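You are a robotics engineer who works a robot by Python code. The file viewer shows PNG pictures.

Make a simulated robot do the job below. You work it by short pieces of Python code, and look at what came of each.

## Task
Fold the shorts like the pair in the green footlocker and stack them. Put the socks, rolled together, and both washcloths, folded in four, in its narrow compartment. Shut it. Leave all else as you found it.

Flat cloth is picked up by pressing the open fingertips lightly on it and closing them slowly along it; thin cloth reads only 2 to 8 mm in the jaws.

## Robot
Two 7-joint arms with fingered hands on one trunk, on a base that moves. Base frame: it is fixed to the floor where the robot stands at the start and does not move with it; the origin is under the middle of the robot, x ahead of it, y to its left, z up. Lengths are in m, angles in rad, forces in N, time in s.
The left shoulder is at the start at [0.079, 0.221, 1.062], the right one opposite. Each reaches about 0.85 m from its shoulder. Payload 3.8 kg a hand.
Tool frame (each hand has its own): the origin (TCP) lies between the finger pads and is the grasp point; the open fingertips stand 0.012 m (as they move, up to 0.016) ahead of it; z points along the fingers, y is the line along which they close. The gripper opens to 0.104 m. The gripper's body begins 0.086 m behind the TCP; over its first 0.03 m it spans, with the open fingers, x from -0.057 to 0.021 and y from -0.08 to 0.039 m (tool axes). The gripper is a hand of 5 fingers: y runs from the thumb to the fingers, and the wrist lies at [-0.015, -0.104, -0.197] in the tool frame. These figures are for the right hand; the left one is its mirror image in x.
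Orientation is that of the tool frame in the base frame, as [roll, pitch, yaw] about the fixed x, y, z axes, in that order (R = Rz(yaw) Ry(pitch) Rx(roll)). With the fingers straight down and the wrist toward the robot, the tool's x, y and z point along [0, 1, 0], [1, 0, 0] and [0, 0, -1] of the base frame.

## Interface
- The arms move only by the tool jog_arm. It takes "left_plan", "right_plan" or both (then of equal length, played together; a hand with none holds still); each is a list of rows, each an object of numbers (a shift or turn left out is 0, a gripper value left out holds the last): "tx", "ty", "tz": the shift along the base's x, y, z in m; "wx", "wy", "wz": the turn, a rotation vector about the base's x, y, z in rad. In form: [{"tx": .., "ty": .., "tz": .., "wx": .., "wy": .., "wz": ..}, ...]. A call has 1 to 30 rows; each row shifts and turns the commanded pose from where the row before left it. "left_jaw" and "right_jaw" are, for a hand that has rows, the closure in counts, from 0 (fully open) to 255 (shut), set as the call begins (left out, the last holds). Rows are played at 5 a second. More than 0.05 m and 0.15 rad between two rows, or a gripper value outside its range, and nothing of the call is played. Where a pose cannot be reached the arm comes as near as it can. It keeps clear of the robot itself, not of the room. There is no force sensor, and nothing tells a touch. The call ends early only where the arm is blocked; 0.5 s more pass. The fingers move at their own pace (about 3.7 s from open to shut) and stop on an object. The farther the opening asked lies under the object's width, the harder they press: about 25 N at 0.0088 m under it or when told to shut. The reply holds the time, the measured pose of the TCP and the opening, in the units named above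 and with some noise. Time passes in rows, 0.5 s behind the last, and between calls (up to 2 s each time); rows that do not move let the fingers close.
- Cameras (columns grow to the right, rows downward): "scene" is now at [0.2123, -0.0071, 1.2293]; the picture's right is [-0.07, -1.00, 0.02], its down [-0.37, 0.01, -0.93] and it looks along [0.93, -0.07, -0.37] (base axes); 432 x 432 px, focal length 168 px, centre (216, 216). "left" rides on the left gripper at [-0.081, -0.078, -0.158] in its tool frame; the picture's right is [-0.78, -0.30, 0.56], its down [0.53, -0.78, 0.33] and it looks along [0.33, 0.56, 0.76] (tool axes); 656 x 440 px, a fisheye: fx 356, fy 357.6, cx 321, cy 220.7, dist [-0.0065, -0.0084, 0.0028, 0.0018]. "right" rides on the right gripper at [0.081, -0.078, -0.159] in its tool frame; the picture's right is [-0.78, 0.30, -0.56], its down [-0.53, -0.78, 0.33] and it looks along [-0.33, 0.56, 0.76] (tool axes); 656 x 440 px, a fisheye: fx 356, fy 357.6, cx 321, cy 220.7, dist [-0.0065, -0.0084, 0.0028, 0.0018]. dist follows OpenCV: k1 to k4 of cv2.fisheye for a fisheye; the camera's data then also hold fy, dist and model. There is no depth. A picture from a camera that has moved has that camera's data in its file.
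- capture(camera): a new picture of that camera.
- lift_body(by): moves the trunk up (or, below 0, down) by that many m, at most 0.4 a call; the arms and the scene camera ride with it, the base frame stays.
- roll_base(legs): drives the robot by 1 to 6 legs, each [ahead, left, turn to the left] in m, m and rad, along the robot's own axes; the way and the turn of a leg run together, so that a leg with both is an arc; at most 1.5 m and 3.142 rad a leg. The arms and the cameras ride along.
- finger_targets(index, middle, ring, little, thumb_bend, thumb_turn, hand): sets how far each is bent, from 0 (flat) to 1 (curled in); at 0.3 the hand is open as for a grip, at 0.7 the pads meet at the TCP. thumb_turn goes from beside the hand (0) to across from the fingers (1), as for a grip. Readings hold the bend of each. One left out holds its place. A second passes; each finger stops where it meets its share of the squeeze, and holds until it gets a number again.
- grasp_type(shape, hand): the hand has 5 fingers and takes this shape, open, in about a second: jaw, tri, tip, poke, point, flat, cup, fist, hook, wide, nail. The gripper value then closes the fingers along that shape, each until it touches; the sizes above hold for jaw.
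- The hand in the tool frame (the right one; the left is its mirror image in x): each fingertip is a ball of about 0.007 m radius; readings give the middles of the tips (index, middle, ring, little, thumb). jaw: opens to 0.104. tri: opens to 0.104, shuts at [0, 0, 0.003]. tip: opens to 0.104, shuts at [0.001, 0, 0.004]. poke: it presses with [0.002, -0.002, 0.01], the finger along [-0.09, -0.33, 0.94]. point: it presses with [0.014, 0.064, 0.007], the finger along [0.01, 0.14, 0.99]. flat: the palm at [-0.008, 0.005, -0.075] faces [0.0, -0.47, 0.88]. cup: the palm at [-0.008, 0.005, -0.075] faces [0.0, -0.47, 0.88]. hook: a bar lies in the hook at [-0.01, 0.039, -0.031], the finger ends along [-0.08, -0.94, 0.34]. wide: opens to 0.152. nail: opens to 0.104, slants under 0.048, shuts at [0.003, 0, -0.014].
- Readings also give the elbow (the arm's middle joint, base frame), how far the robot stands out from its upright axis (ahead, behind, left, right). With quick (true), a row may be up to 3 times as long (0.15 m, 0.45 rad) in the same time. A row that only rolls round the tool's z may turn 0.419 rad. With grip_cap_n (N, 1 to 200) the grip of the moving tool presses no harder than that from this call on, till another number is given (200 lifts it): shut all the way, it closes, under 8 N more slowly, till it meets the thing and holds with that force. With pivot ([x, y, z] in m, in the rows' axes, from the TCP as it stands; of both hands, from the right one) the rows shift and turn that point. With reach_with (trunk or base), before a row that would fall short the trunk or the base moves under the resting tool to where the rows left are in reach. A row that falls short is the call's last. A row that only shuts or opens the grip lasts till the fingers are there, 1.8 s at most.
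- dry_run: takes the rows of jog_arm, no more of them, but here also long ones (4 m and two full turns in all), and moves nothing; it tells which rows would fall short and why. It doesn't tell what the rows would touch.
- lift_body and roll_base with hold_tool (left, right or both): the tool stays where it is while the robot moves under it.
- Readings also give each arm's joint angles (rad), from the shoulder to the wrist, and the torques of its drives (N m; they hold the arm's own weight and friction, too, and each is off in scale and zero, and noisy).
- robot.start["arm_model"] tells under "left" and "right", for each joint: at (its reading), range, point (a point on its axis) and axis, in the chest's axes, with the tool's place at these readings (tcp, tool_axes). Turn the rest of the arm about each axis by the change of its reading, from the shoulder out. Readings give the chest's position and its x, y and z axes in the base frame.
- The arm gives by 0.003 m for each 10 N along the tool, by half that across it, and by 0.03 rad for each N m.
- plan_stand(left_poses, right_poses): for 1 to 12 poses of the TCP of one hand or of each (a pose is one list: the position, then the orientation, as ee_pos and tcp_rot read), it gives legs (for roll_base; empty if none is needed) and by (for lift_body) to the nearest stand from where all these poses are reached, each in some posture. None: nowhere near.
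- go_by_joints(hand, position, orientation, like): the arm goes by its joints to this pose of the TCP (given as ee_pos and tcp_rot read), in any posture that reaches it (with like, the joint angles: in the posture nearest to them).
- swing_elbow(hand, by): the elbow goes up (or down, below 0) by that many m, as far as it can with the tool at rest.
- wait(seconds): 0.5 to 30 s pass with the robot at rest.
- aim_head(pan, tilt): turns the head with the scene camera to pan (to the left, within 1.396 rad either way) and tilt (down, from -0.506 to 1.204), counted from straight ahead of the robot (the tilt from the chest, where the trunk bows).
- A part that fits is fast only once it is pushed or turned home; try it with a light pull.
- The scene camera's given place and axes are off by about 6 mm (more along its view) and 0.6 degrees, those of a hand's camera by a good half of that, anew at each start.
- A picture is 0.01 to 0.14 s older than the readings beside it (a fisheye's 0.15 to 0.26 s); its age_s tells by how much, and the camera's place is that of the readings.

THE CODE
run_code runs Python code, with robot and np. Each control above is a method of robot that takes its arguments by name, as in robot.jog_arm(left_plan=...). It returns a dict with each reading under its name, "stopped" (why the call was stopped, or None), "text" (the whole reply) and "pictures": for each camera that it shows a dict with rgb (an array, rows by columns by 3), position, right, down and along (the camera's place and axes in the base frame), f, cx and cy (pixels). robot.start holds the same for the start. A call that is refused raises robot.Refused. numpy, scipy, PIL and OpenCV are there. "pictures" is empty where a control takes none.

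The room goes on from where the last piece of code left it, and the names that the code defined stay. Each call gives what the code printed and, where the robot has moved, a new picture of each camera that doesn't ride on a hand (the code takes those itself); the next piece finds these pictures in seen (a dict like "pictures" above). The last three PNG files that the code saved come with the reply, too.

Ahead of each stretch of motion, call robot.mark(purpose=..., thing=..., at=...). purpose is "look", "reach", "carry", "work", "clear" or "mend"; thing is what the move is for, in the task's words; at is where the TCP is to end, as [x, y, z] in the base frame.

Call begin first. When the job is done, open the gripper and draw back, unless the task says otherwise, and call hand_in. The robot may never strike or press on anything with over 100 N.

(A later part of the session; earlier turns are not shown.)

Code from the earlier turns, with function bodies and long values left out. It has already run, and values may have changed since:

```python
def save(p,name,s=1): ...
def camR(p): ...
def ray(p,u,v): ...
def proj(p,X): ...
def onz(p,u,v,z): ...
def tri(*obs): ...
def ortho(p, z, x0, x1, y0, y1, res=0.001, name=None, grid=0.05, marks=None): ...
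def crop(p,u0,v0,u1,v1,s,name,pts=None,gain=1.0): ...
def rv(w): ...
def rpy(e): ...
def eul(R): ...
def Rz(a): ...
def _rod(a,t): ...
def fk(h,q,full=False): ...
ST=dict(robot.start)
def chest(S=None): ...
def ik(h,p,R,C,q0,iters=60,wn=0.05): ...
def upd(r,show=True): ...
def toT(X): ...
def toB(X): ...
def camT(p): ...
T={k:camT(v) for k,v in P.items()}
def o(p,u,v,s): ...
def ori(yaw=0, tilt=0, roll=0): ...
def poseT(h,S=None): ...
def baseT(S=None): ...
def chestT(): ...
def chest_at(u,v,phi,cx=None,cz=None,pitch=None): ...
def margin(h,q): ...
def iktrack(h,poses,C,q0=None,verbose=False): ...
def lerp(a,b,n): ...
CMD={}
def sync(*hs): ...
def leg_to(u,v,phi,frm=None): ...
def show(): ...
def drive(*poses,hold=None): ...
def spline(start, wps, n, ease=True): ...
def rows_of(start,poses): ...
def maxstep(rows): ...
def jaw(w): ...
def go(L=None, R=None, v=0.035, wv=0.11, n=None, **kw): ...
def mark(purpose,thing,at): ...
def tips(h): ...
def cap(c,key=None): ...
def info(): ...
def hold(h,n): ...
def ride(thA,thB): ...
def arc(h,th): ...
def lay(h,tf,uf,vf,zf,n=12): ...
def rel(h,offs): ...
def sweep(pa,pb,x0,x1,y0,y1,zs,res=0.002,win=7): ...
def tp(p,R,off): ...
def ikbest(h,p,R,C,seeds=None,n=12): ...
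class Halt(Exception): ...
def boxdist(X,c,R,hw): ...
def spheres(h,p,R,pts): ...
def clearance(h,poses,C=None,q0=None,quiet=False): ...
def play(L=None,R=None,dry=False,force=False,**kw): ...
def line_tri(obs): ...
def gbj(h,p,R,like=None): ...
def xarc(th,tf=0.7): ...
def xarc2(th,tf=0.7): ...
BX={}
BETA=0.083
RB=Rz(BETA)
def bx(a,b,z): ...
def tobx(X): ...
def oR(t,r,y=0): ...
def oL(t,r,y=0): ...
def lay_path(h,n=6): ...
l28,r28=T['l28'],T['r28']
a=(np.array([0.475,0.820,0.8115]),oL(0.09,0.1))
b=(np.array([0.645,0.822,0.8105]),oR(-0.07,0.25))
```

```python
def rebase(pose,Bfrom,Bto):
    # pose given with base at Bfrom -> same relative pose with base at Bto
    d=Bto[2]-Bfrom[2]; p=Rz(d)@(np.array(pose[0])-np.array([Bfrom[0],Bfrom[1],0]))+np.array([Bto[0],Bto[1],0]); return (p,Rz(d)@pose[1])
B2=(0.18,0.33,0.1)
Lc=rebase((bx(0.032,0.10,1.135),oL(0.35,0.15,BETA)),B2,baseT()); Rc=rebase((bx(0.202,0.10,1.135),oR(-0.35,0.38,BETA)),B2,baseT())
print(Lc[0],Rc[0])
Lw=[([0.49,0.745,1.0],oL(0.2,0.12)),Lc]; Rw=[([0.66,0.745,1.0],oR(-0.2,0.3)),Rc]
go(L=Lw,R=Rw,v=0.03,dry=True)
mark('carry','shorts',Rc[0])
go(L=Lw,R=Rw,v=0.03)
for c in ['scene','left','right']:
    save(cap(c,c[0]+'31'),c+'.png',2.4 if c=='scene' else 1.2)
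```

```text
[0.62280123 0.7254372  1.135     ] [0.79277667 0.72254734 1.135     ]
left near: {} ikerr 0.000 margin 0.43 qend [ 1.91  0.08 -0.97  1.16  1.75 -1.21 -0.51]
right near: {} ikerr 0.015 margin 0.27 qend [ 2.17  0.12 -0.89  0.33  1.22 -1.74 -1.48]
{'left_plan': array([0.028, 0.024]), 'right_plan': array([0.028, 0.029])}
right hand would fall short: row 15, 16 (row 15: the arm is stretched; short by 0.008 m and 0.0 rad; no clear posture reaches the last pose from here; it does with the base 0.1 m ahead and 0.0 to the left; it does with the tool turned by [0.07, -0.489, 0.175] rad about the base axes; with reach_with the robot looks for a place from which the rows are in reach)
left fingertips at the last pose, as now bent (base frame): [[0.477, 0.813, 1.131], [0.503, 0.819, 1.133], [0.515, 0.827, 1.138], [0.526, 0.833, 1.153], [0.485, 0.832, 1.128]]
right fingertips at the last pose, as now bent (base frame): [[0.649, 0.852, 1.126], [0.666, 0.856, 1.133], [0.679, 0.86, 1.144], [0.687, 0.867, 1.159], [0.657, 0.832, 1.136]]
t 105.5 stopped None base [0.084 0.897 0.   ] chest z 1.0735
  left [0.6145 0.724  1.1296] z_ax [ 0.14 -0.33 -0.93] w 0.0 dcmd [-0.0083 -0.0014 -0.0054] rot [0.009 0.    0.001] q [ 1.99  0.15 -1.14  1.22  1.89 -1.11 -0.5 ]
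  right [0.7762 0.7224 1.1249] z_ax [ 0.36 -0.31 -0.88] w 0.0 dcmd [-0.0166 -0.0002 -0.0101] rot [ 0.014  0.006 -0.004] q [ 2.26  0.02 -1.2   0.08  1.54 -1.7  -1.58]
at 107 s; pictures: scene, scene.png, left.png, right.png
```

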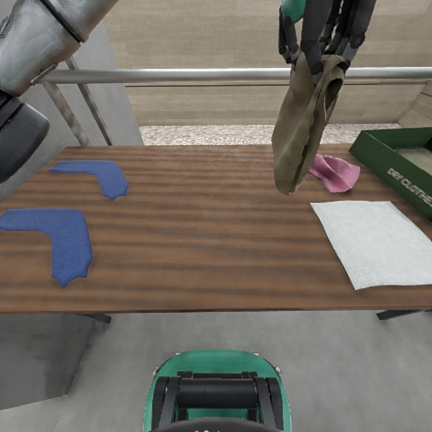

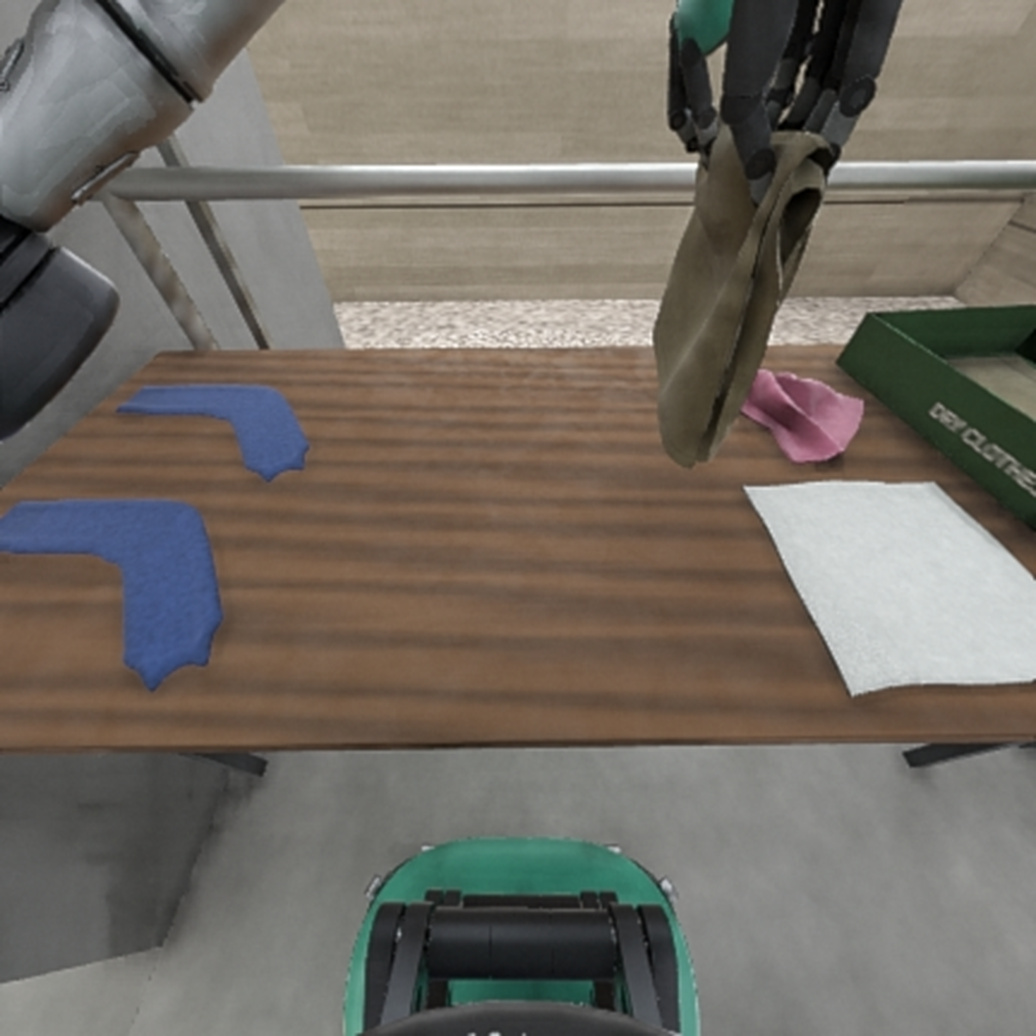

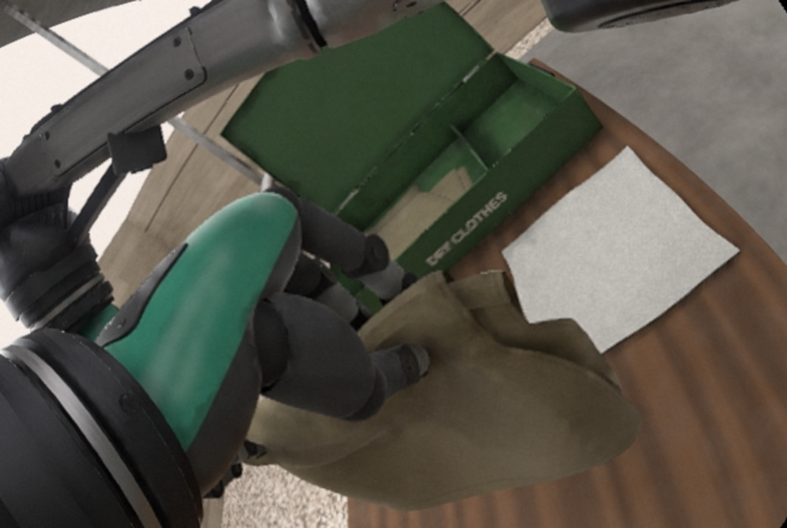

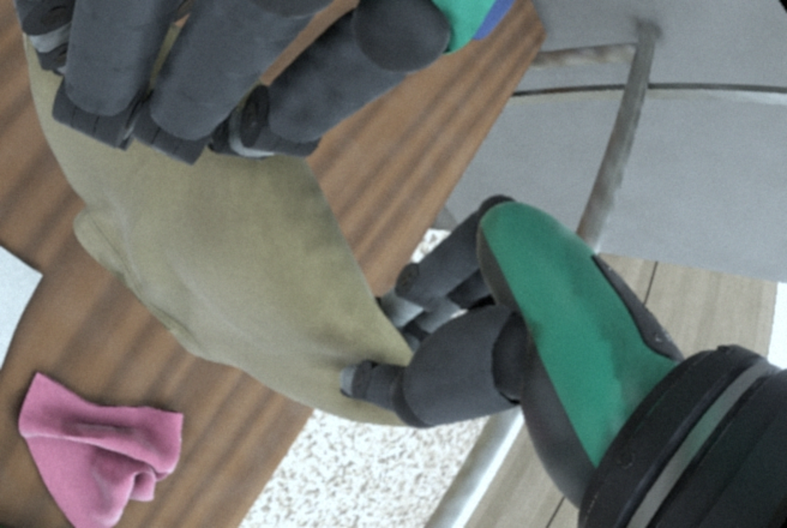

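```python
_play2=play
def play(L=None,R=None,dry=False,**kw):
    if not dry and not kw.get('force'):
        n=max(len(L or []),len(R or [])); a={}
        for h,ps in [('left',L),('right',R)]:
            if ps is not None: a[h+'_plan']=rows_of(CMD[h],list(ps)+[ps[-1]]*(n-len(ps)))
        t=robot.dry_run(**a)['text']
        if not t.startswith('every row is in reach'): raise Halt(t[:700])
    return _play2(L=L,R=R,dry=dry,**kw)
sync()
mark('carry','shorts',bx(0.19,0.10,1.125))
upd(robot.aim_head(pan=-0.4,tilt=0.5),False)
drive(B2)
print(toT(ST['right_elbow']),toT(ST['left_elbow']),[tobx(CMD[h][0]).round(3) for h in ['left','right']])
for c in ['scene','left','right']:
    save(cap(c,c[0]+'32'),c+'.png',2.4 if c=='scene' else 1.2)
```

```text
t 112.2 stopped None base [0.169 0.33  0.082] chest z 1.0735
  left [0.7188 0.204  1.1295] z_ax [ 0.17 -0.32 -0.93] w 0.0 dcmd [0. 0. 0.] rot [0. 0. 0.] q [ 1.99  0.15 -1.13  1.21  1.89 -1.11 -0.5 ]
  right [0.88   0.2155 1.1246] z_ax [ 0.38 -0.28 -0.88] w 0.0 dcmd [0. 0. 0.] rot [0. 0. 0.] q [ 2.25  0.03 -1.2   0.1   1.54 -1.7  -1.57]
[0.52599353 0.15916106 1.1981    ] [0.51572156 0.59885198 1.127     ] [array([0.017, 0.092, 1.129]), array([0.178, 0.09 , 1.125])]
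at 114 s; pictures: scene, scene.png, left.png, right.png
```

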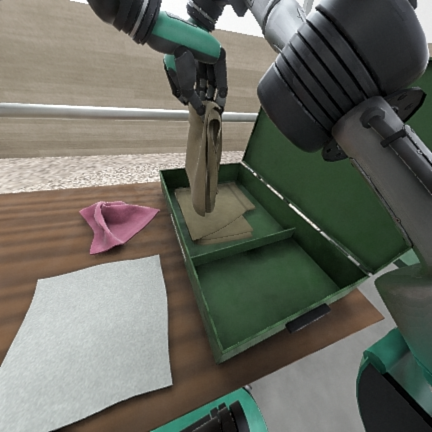

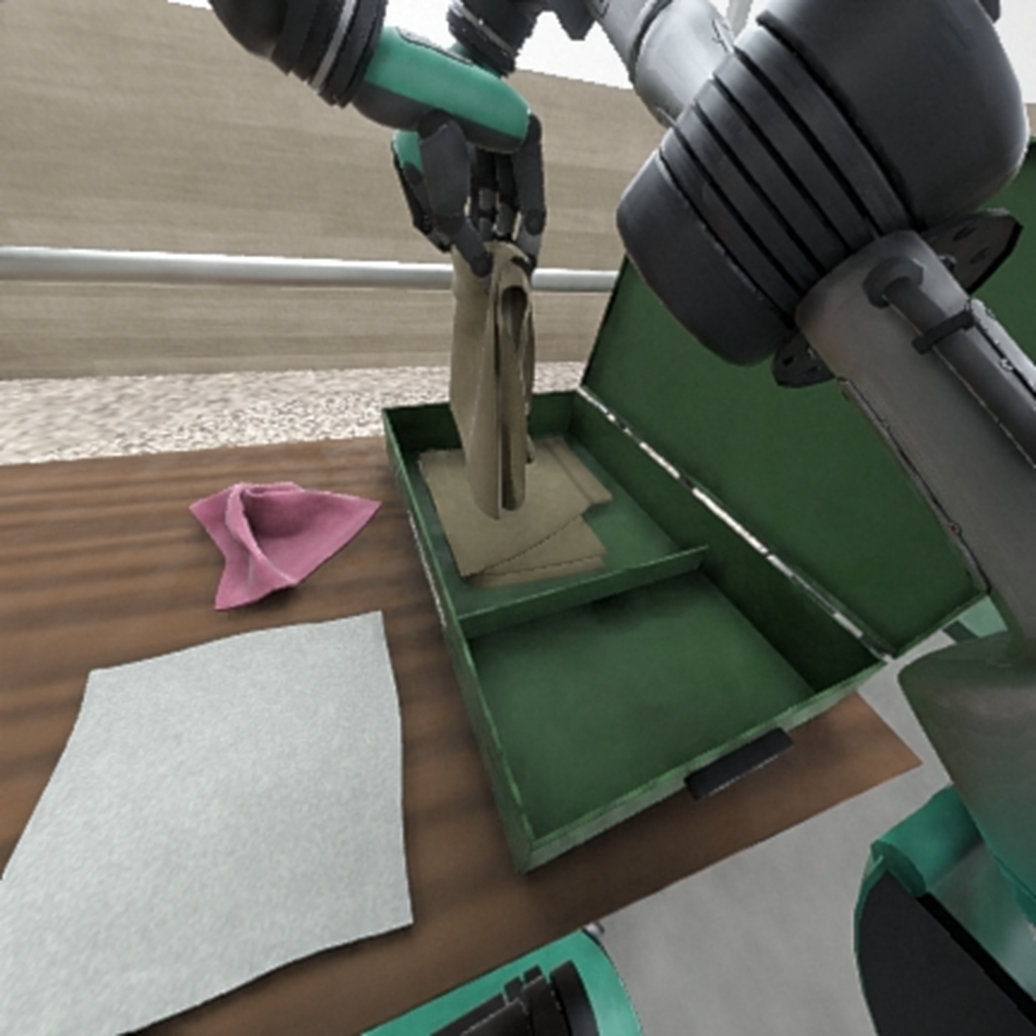

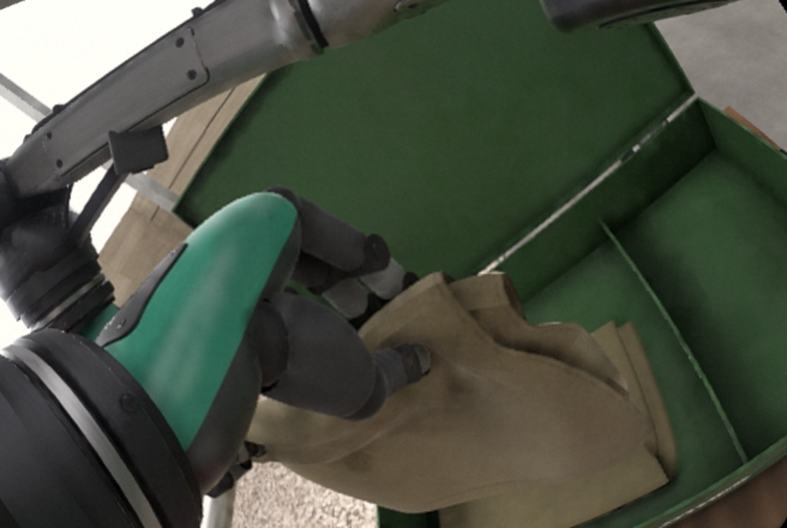

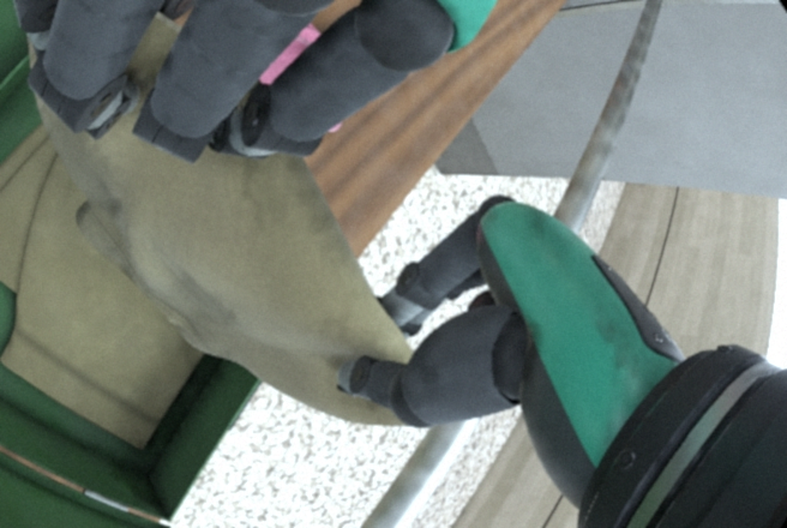

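```python
s32,l32,r32=T['s32'],T['l32'],T['r32']
K=[BX[k][0] for k in ['NL','FL','NR','FR','DL','DR','mFN','mFF','mWF','lidF']]
crop(s32,140,140,400,380,4,'a.png',pts=K,gain=1.4)
crop(l32,380,40,656,440,2.6,'b.png',pts=K,gain=1.6)
print('mFN',tobx(onz(*o(l32,667,481,1.2),0.824)).round(3),tobx(onz(*o(s32,463,577,2.4),0.824)).round(3))
print('mWF',tobx(onz(*o(r32,143,448,1.2),0.824)).round(3),tobx(onz(*o(s32,562,437,2.4),0.824)).round(3))
print('NR',tobx(tri(o(l32,697,97,1.2),o(s32,887,660,2.4))[0]),'DR',tobx(tri(o(l32,602,221,1.2),o(s32,708,548,2.4))[0]))
print('hem near corner',tobx(tri(o(l32,638,425,1.2),o(s32,500,517,2.4))[0]))
print('waist end',tobx(tri(o(r32,80,210,1.2),o(s32,533,462,2.4))[0]))
```

```text
mFN [-0.019  0.137  0.824] [-0.021  0.138  0.824]
mWF [ 0.255 -0.12   0.824] [ 0.247 -0.133  0.824]
NR [-0.2878691  -0.17463547  0.8952    ] DR [-0.09287971 -0.16476705  0.8508    ]
hem near corner [-0.02883104  0.10093771  0.9166    ]
waist end [0.04511255 0.04290767 0.9307    ]
at 114 s; pictures: a.png, b.png
```

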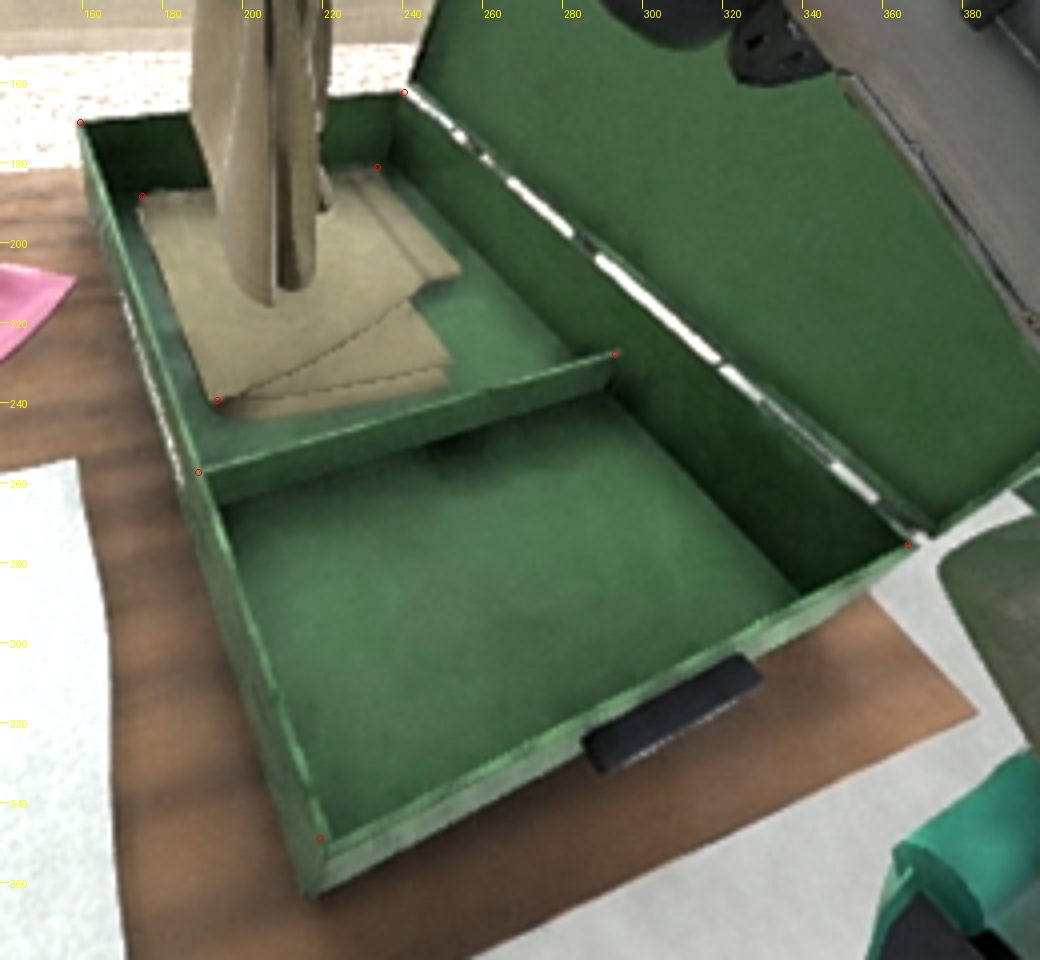

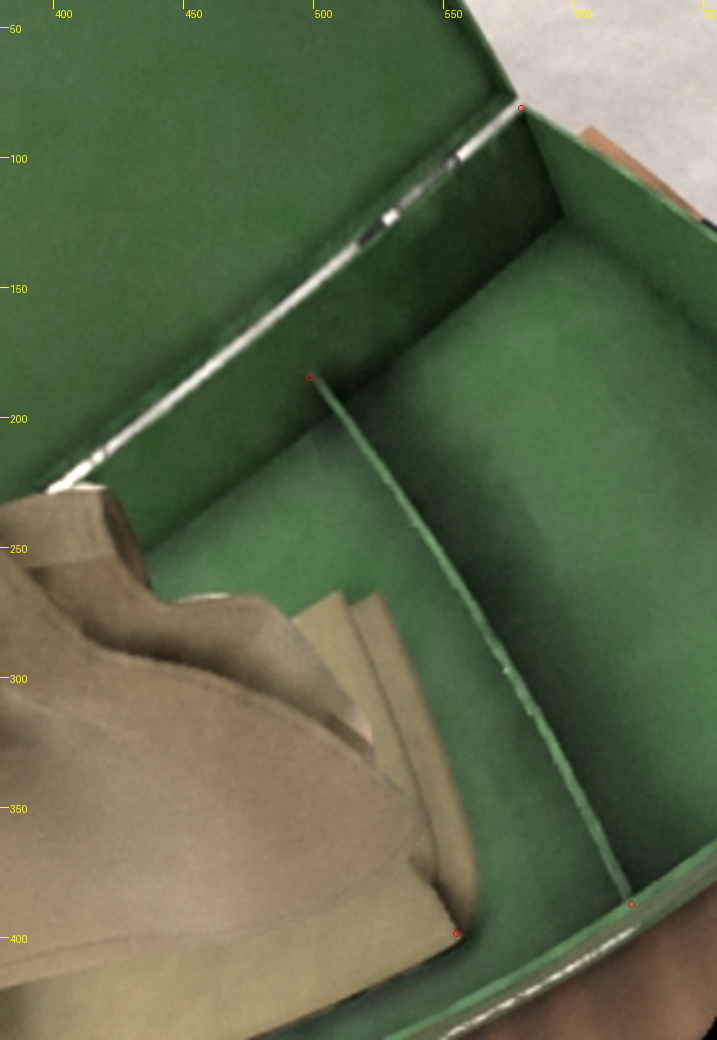

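```python
Lw=[(bx(0.022,0.0,1.105),oL(0.5,0.15,BETA)),(bx(0.027,-0.09,1.045),oL(0.6,0.15,BETA))]
Rw=[(bx(0.186,0.0,1.10),oR(-0.45,0.42,BETA)),(bx(0.195,-0.09,1.045),oR(-0.55,0.42,BETA))]
go(L=Lw,R=Rw,v=0.022,dry=True)
```

```text
left near: {} ikerr 0.000 margin 0.06 qend [ 1.72 -0.34 -1.02  0.8   1.66 -0.77 -0.71]
right near: {} ikerr 0.000 margin 0.28 qend [ 2.01  0.47 -1.1   0.55  1.29 -1.67 -1.74]
{'left_plan': array([0.022, 0.035]), 'right_plan': array([0.021, 0.028])}
every row is in reach
left fingertips at the last pose, as now bent (base frame): [[0.718, 0.142, 1.044], [0.739, 0.149, 1.045], [0.754, 0.163, 1.049], [0.765, 0.173, 1.061], [0.724, 0.161, 1.035]]
right fingertips at the last pose, as now bent (base frame): [[0.887, 0.197, 1.037], [0.899, 0.201, 1.041], [0.913, 0.209, 1.056], [0.919, 0.222, 1.068], [0.894, 0.18, 1.049]]
at 114 s; pictures: scene
```

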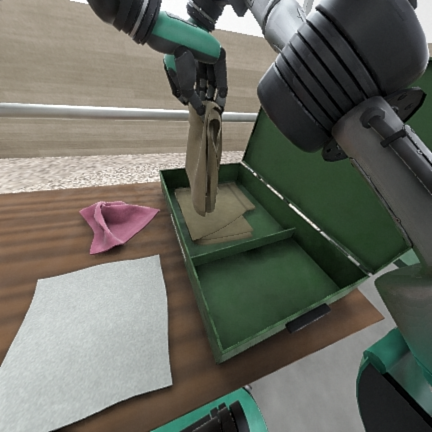

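```python
mark('carry','shorts',Rw[-1][0])
go(L=Lw,R=Rw,v=0.022)
print(toT(ST['right_elbow']))
for c in ['scene','left','right']:
    save(cap(c,c[0]+'33'),c+'.png',2.4 if c=='scene' else 1.2)
crop(T['s33'],160,100,340,270,6,'scene.png',gain=1.4)
```

```text
t 117.5 stopped None base [0.169 0.331 0.082] chest z 1.0736
  left [0.7449 0.0238 1.0447] z_ax [ 0.19 -0.54 -0.82] w 0.0 dcmd [ 0.0005  0.0003 -0.0003] rot [ 0.004  0.001 -0.002] q [ 1.94 -0.28 -1.45  0.78  2.26 -0.6  -0.83]
  right [0.9116 0.0385 1.0452] z_ax [ 0.44 -0.44 -0.78] w 0.0 dcmd [-0.0002  0.001   0.0002] rot [-0.001  0.003 -0.002] q [ 2.06  0.48 -1.27  0.54  1.44 -1.63 -1.74]
[0.53787276 0.03120441 1.139     ]
at 119 s; pictures: scene, left.png, right.png, scene.png
```

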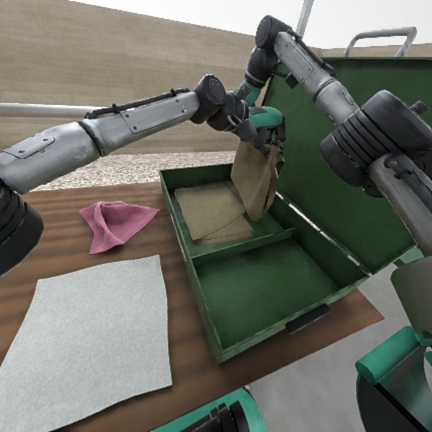

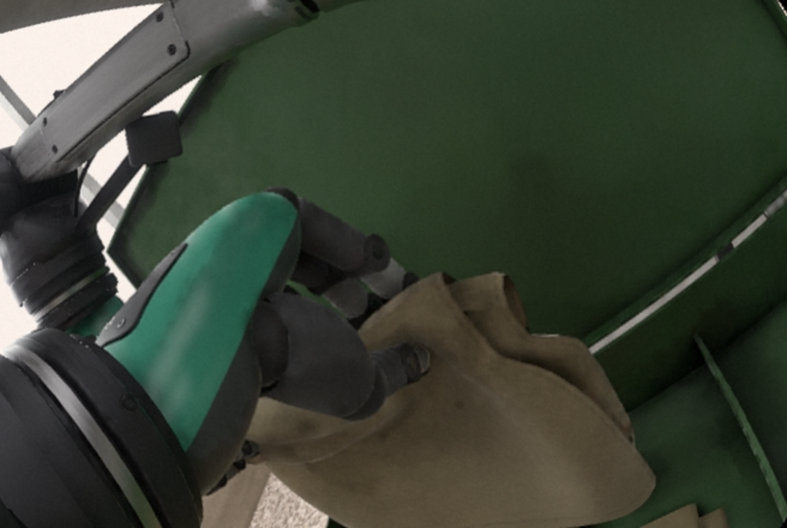

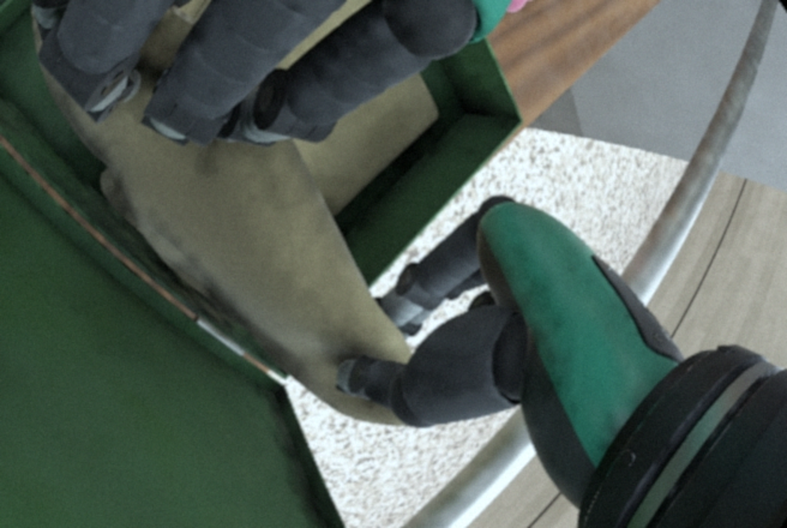

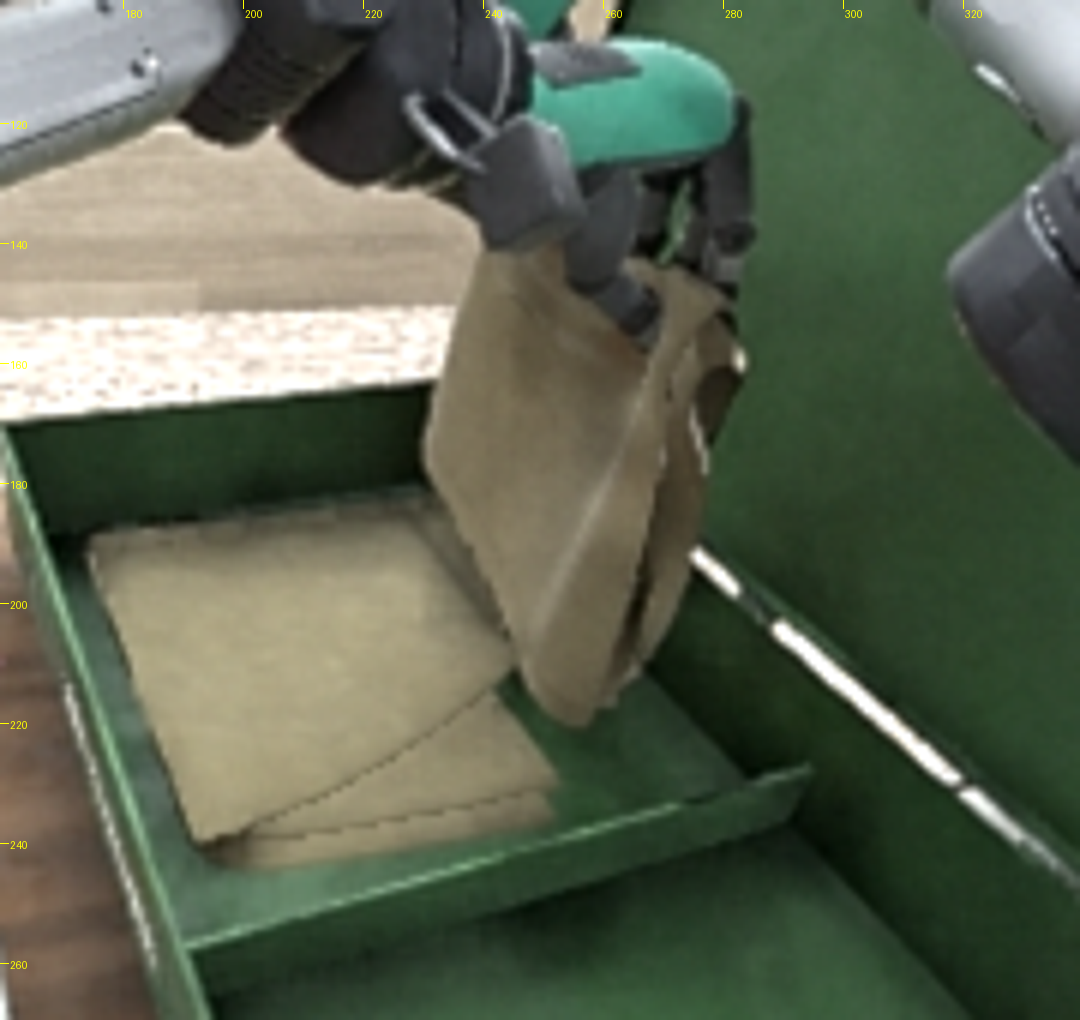

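```python
W_=[(-0.072,1.017,0.55),(-0.008,0.952,0.42),(0.047,0.892,0.22),(0.088,0.846,0.06)]
Lw=[(bx(0.027,b_,z_),oL(t_,0.12,BETA)) for b_,z_,t_ in W_]
Rw=[(bx(0.196,b_,z_),oR(-t_*0.95,0.42-0.15*i/3,BETA)) for i,(b_,z_,t_) in enumerate(W_)]
mark('carry','shorts',Rw[-1][0])
go(L=Lw,R=Rw,v=0.02)
print(toT(ST['right_elbow'])); info()
for c in ['scene','left','right']:
    save(cap(c,c[0]+'34'),c+'.png',2.4 if c=='scene' else 1.2)
crop(T['s34'],140,110,320,280,6,'scene.png',gain=1.4)
```

```text
t 123.4 stopped None base [0.169 0.331 0.082] chest z 1.0734
  left [0.729  0.1999 0.8491] z_ax [ 0.13 -0.06 -0.99] w 0.0 dcmd [-0.0007 -0.0011  0.0031] rot [-0.007 -0.008 -0.001] q [ 1.95  0.09 -1.83  1.26  2.08 -0.7  -0.64]
  right [0.8967 0.214  0.8496] z_ax [ 0.27 -0.04 -0.96] w 0.0 dcmd [-0.0013 -0.001   0.0036] rot [-0.002 -0.001 -0.002] q [ 1.62  0.44 -1.11  0.75  1.7  -1.32 -1.46]
[0.54757674 0.04065125 1.023     ]
  left tq [12.69, -0.16, 3.83, -0.19, 0.31, -0.59, 0.27] bend [0.69, 0.69, 0.72, 0.72, 0.67, 1.0] tipz [0.8371 0.8378 0.8452 0.8588 0.8386]
  right tq [23.11, -1.47, 5.25, 0.94, 0.45, 1.08, 0.11] bend [0.67, 0.69, 0.72, 0.72, 0.69, 0.99] tipz [0.8364 0.8387 0.8507 0.8647 0.8384]
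at 123 s; pictures: scene, left.png, right.png, scene.png
```

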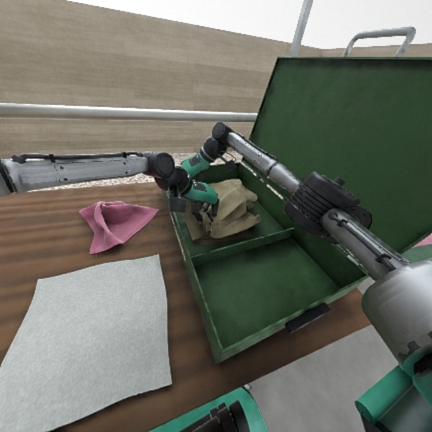

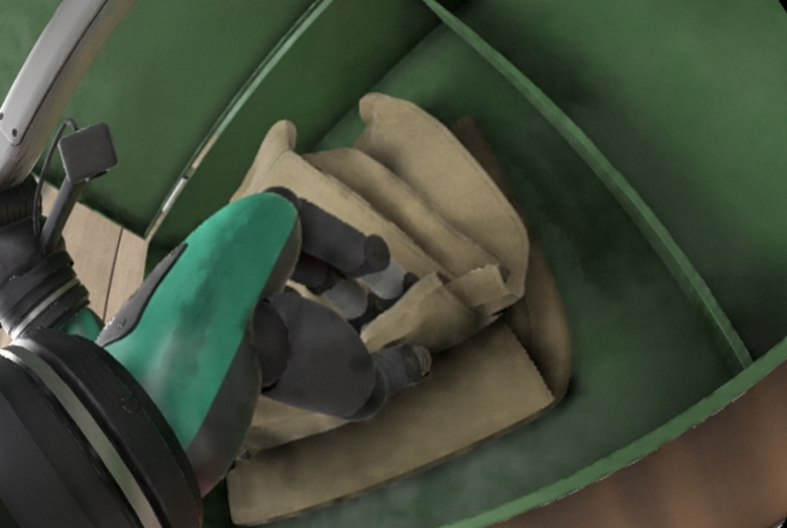

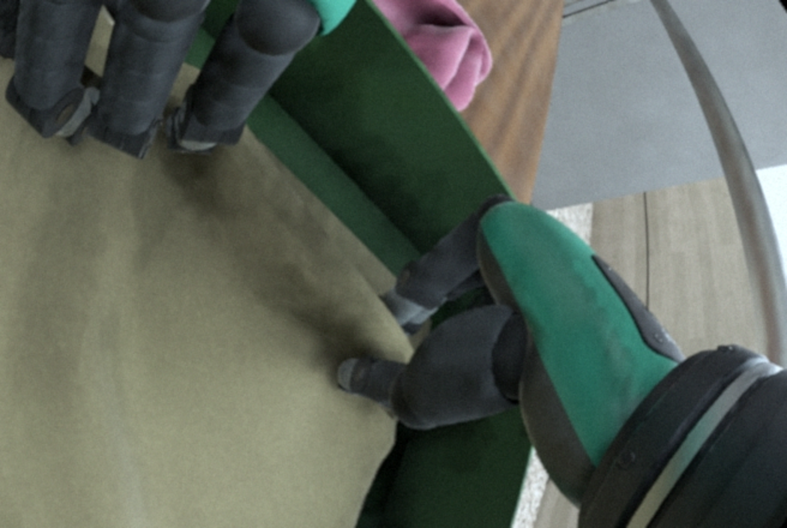

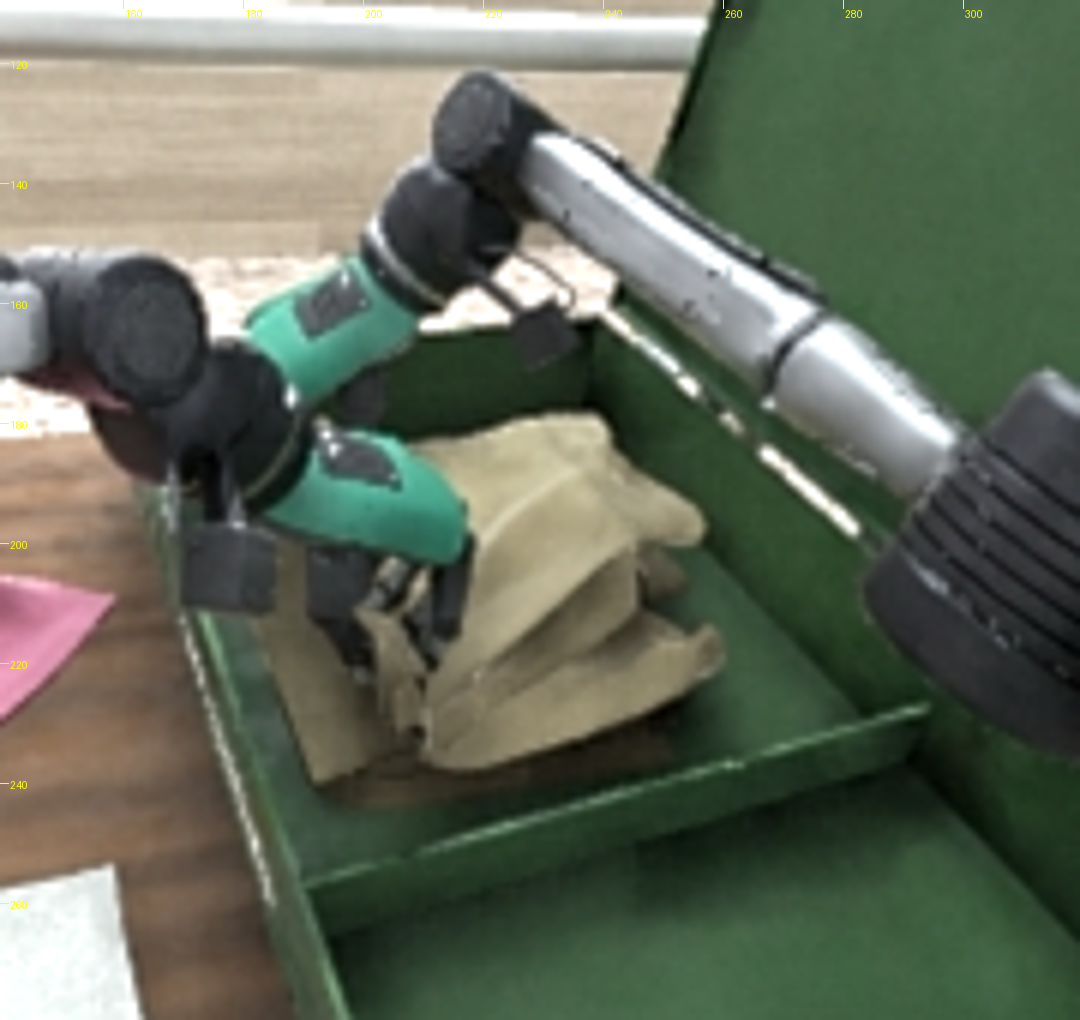

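```python
Lw=[(bx(0.025,0.096,0.856),oL(0.0,0.12,BETA)),(bx(0.024,0.112,0.853),oL(-0.12,0.1,BETA))]
Rw=[(bx(0.196,0.096,0.856),oR(0.0,0.27,BETA)),(bx(0.196,0.112,0.853),oR(0.12,0.27,BETA))]
mark('carry','shorts',Rw[-1][0])
go(L=Lw,R=Rw,v=0.01,wv=0.06); info()
for c in ['scene','left','right']:
    save(cap(c,c[0]+'35'),c+'.png',2.4 if c=='scene' else 1.2)
crop(T['s35'],140,110,320,280,6,'scene.png',gain=1.4)
```

```text
t 124.9 stopped None base [0.169 0.331 0.082] chest z 1.0726
  left [0.7258 0.2244 0.8549] z_ax [ 0.09  0.12 -0.99] w 0.0 dcmd [ 0.0012 -0.0002  0.0019] rot [-0.007 -0.003 -0.001] q [ 2.04  0.04 -1.89  1.21  2.1  -0.86 -0.6 ]
  right [0.8945 0.2385 0.8549] z_ax [ 0.26  0.13 -0.96] w 0.0 dcmd [-0.0016 -0.0004  0.0019] rot [-0.005 -0.002 -0.002] q [ 1.56  0.44 -1.02  0.76  1.79 -1.3  -1.49]
  left tq [13.32, -0.02, 5.51, -0.72, 0.87, -0.51, 0.28] bend [0.69, 0.7, 0.71, 0.72, 0.67, 1.0] tipz [0.842  0.8426 0.8502 0.8633 0.8466]
  right tq [26.39, -0.85, 6.49, 0.73, 0.4, 1.78, -0.07] bend [0.67, 0.69, 0.72, 0.72, 0.69, 0.99] tipz [0.8421 0.8446 0.8559 0.8703 0.8409]
at 125 s; pictures: scene, left.png, right.png, scene.png
```

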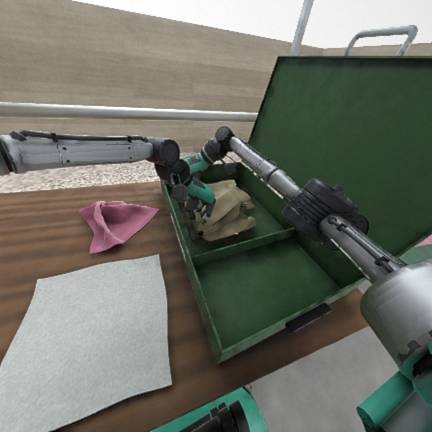

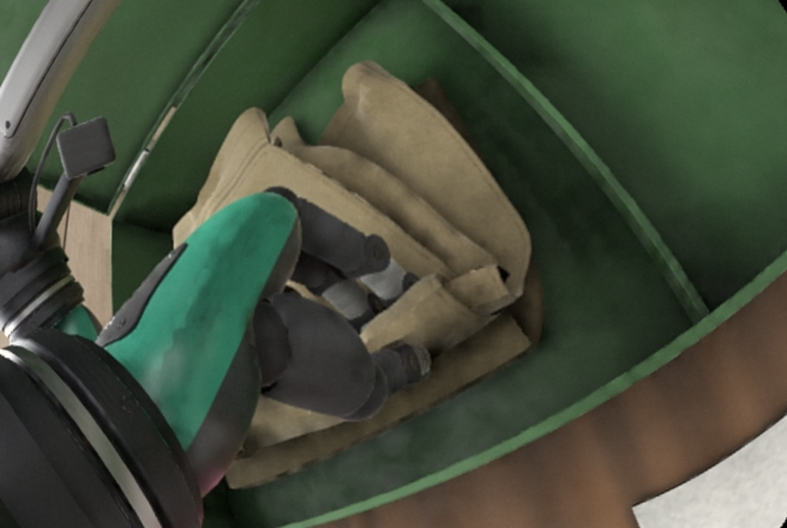

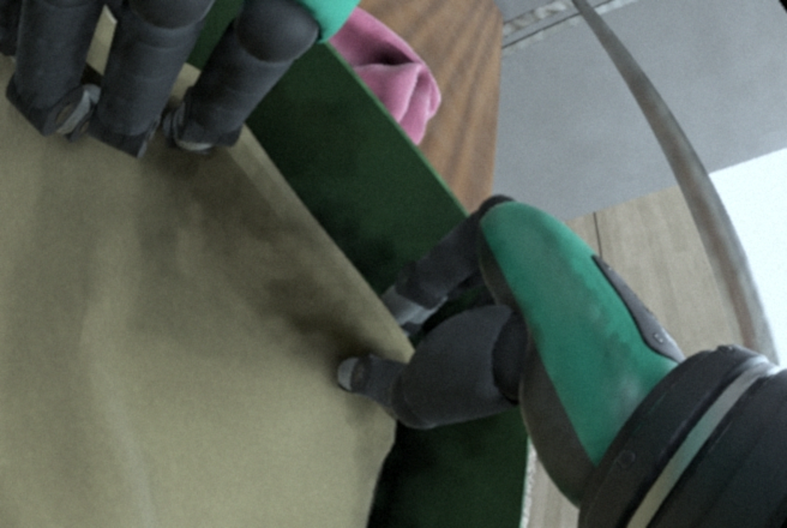

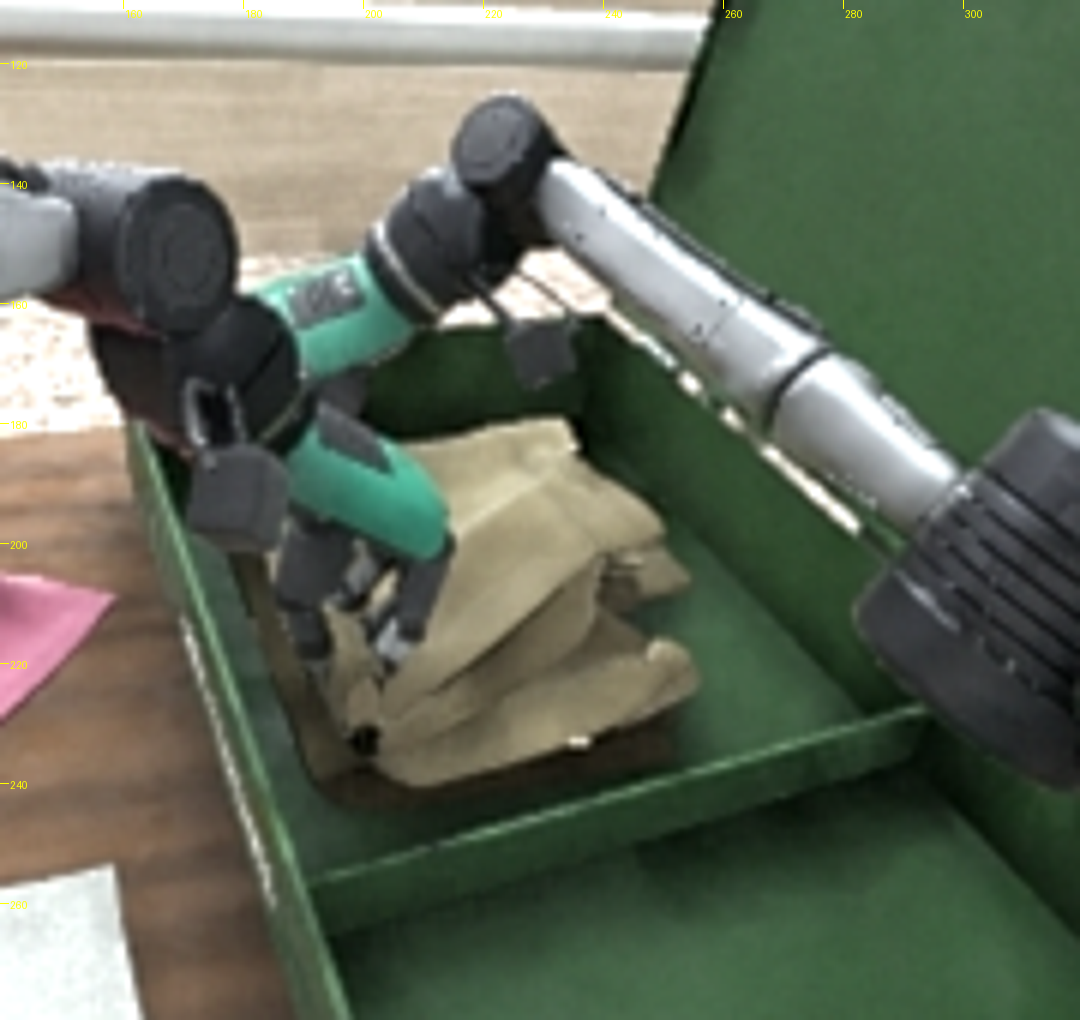

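```python
def seq(h,offs):
    p,R=CMD[h]; return [(p+RB@np.array(o_),R) for o_ in offs]
offs=[[0,-0.001,0.001],[0,-0.003,0.002],[0,-0.004,0.004],[0,-0.004,0.01],[0,-0.002,0.022],[0,0.002,0.04],[0,0.006,0.065],[-0.005,0.008,0.095],[-0.015,0.008,0.12]]
mark('clear','shorts',seq('right',offs)[-1][0])
play(L=seq('left',offs),R=seq('right',offs),lw=0.034,rw=0.034)
for c in ['scene','left','right']:
    save(cap(c,c[0]+'36'),c+'.png',2.4 if c=='scene' else 1.2)
crop(T['s36'],140,130,320,280,6,'scene.png',gain=1.4)
```

```text
t 127.4 stopped None base [0.169 0.331 0.082] chest z 1.0734
  left [0.7093 0.232  0.9732] z_ax [ 0.09  0.12 -0.99] w 0.0344 dcmd [0.0003 0.0007 0.0002] rot [-0.003  0.002  0.002] q [ 2.22  0.09 -1.78  1.24  2.19 -1.04 -0.55]
  right [0.8803 0.246  0.9728] z_ax [ 0.25  0.13 -0.96] w 0.0328 dcmd [-0.0002  0.0004 -0.0002] rot [-0.002  0.003 -0.002] q [ 1.74  0.47 -1.02  0.84  1.82 -1.42 -1.31]
at 127 s; pictures: scene, left.png, right.png, scene.png
```

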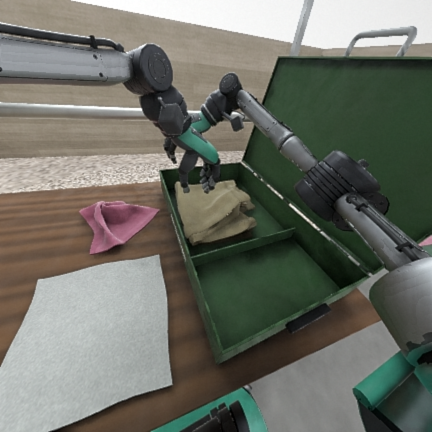

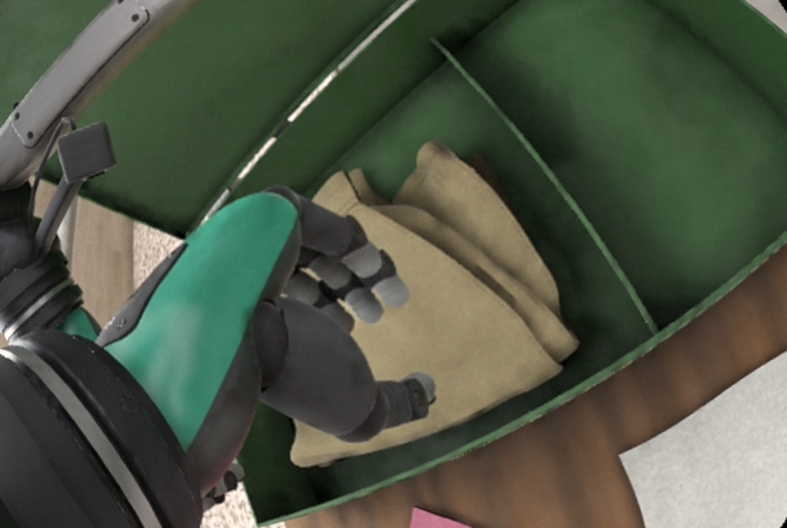

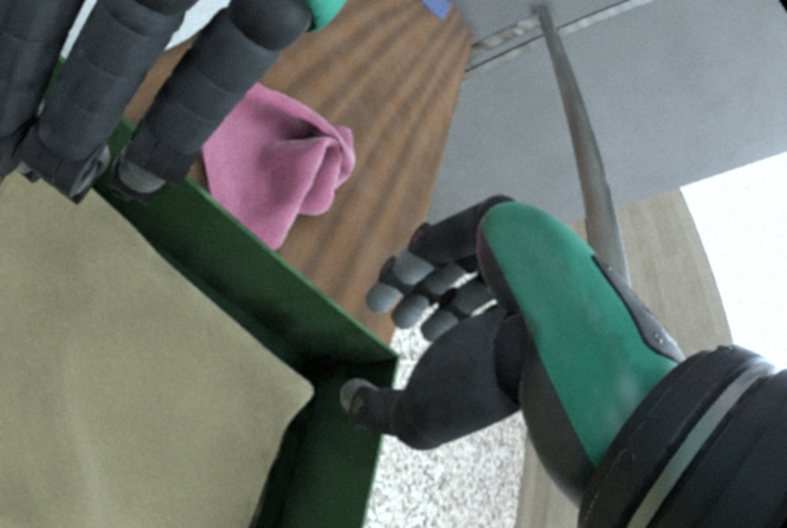

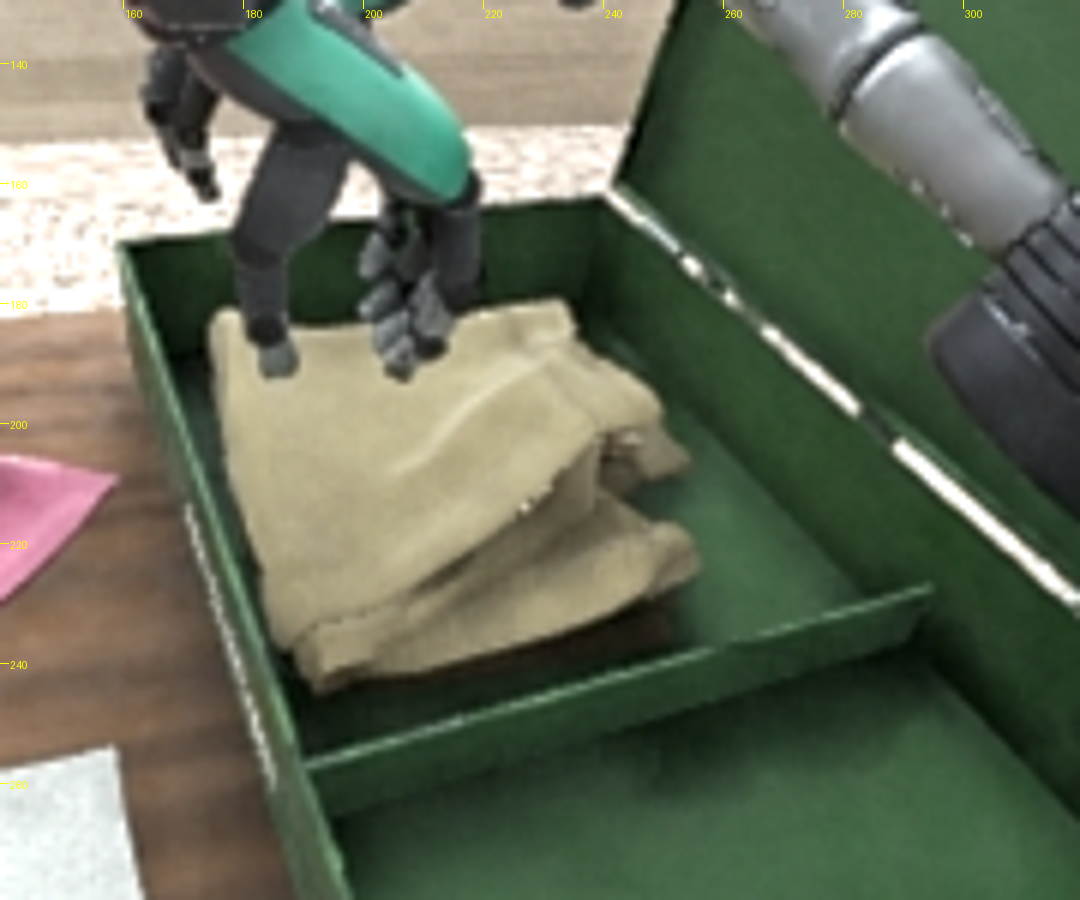

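```python
Lw=[([0.60,0.24,0.99],ori(yaw=-0.25,tilt=0.1))]
mark('clear','shorts',Lw[-1][0])
go(L=Lw,v=0.04,wv=0.14)
for c in ['scene','left']:
    save(cap(c,c[0]+'37'),c+'.png',2.4 if c=='scene' else 1.5)
crop(T['s37'],160,160,290,260,8,'scene.png',gain=1.5)
```

```text
t 130.7 stopped None base [0.169 0.331 0.082] chest z 1.0732
  left [0.599  0.2401 0.9905] z_ax [ 0.1  -0.03 -0.99] w 0.0344 dcmd [-0.001   0.0001  0.0005] rot [-0.    -0.002 -0.003] q [ 2.62  0.17 -1.83  1.99  1.5  -1.1   1.58]
  right [0.8798 0.246  0.9729] z_ax [ 0.25  0.14 -0.96] w 0.0328 dcmd [-0.0007  0.0004 -0.0001] rot [-0.002  0.003 -0.001] q [ 1.74  0.47 -1.02  0.84  1.82 -1.42 -1.31]
at 131 s; pictures: scene, left.png, scene.png
```

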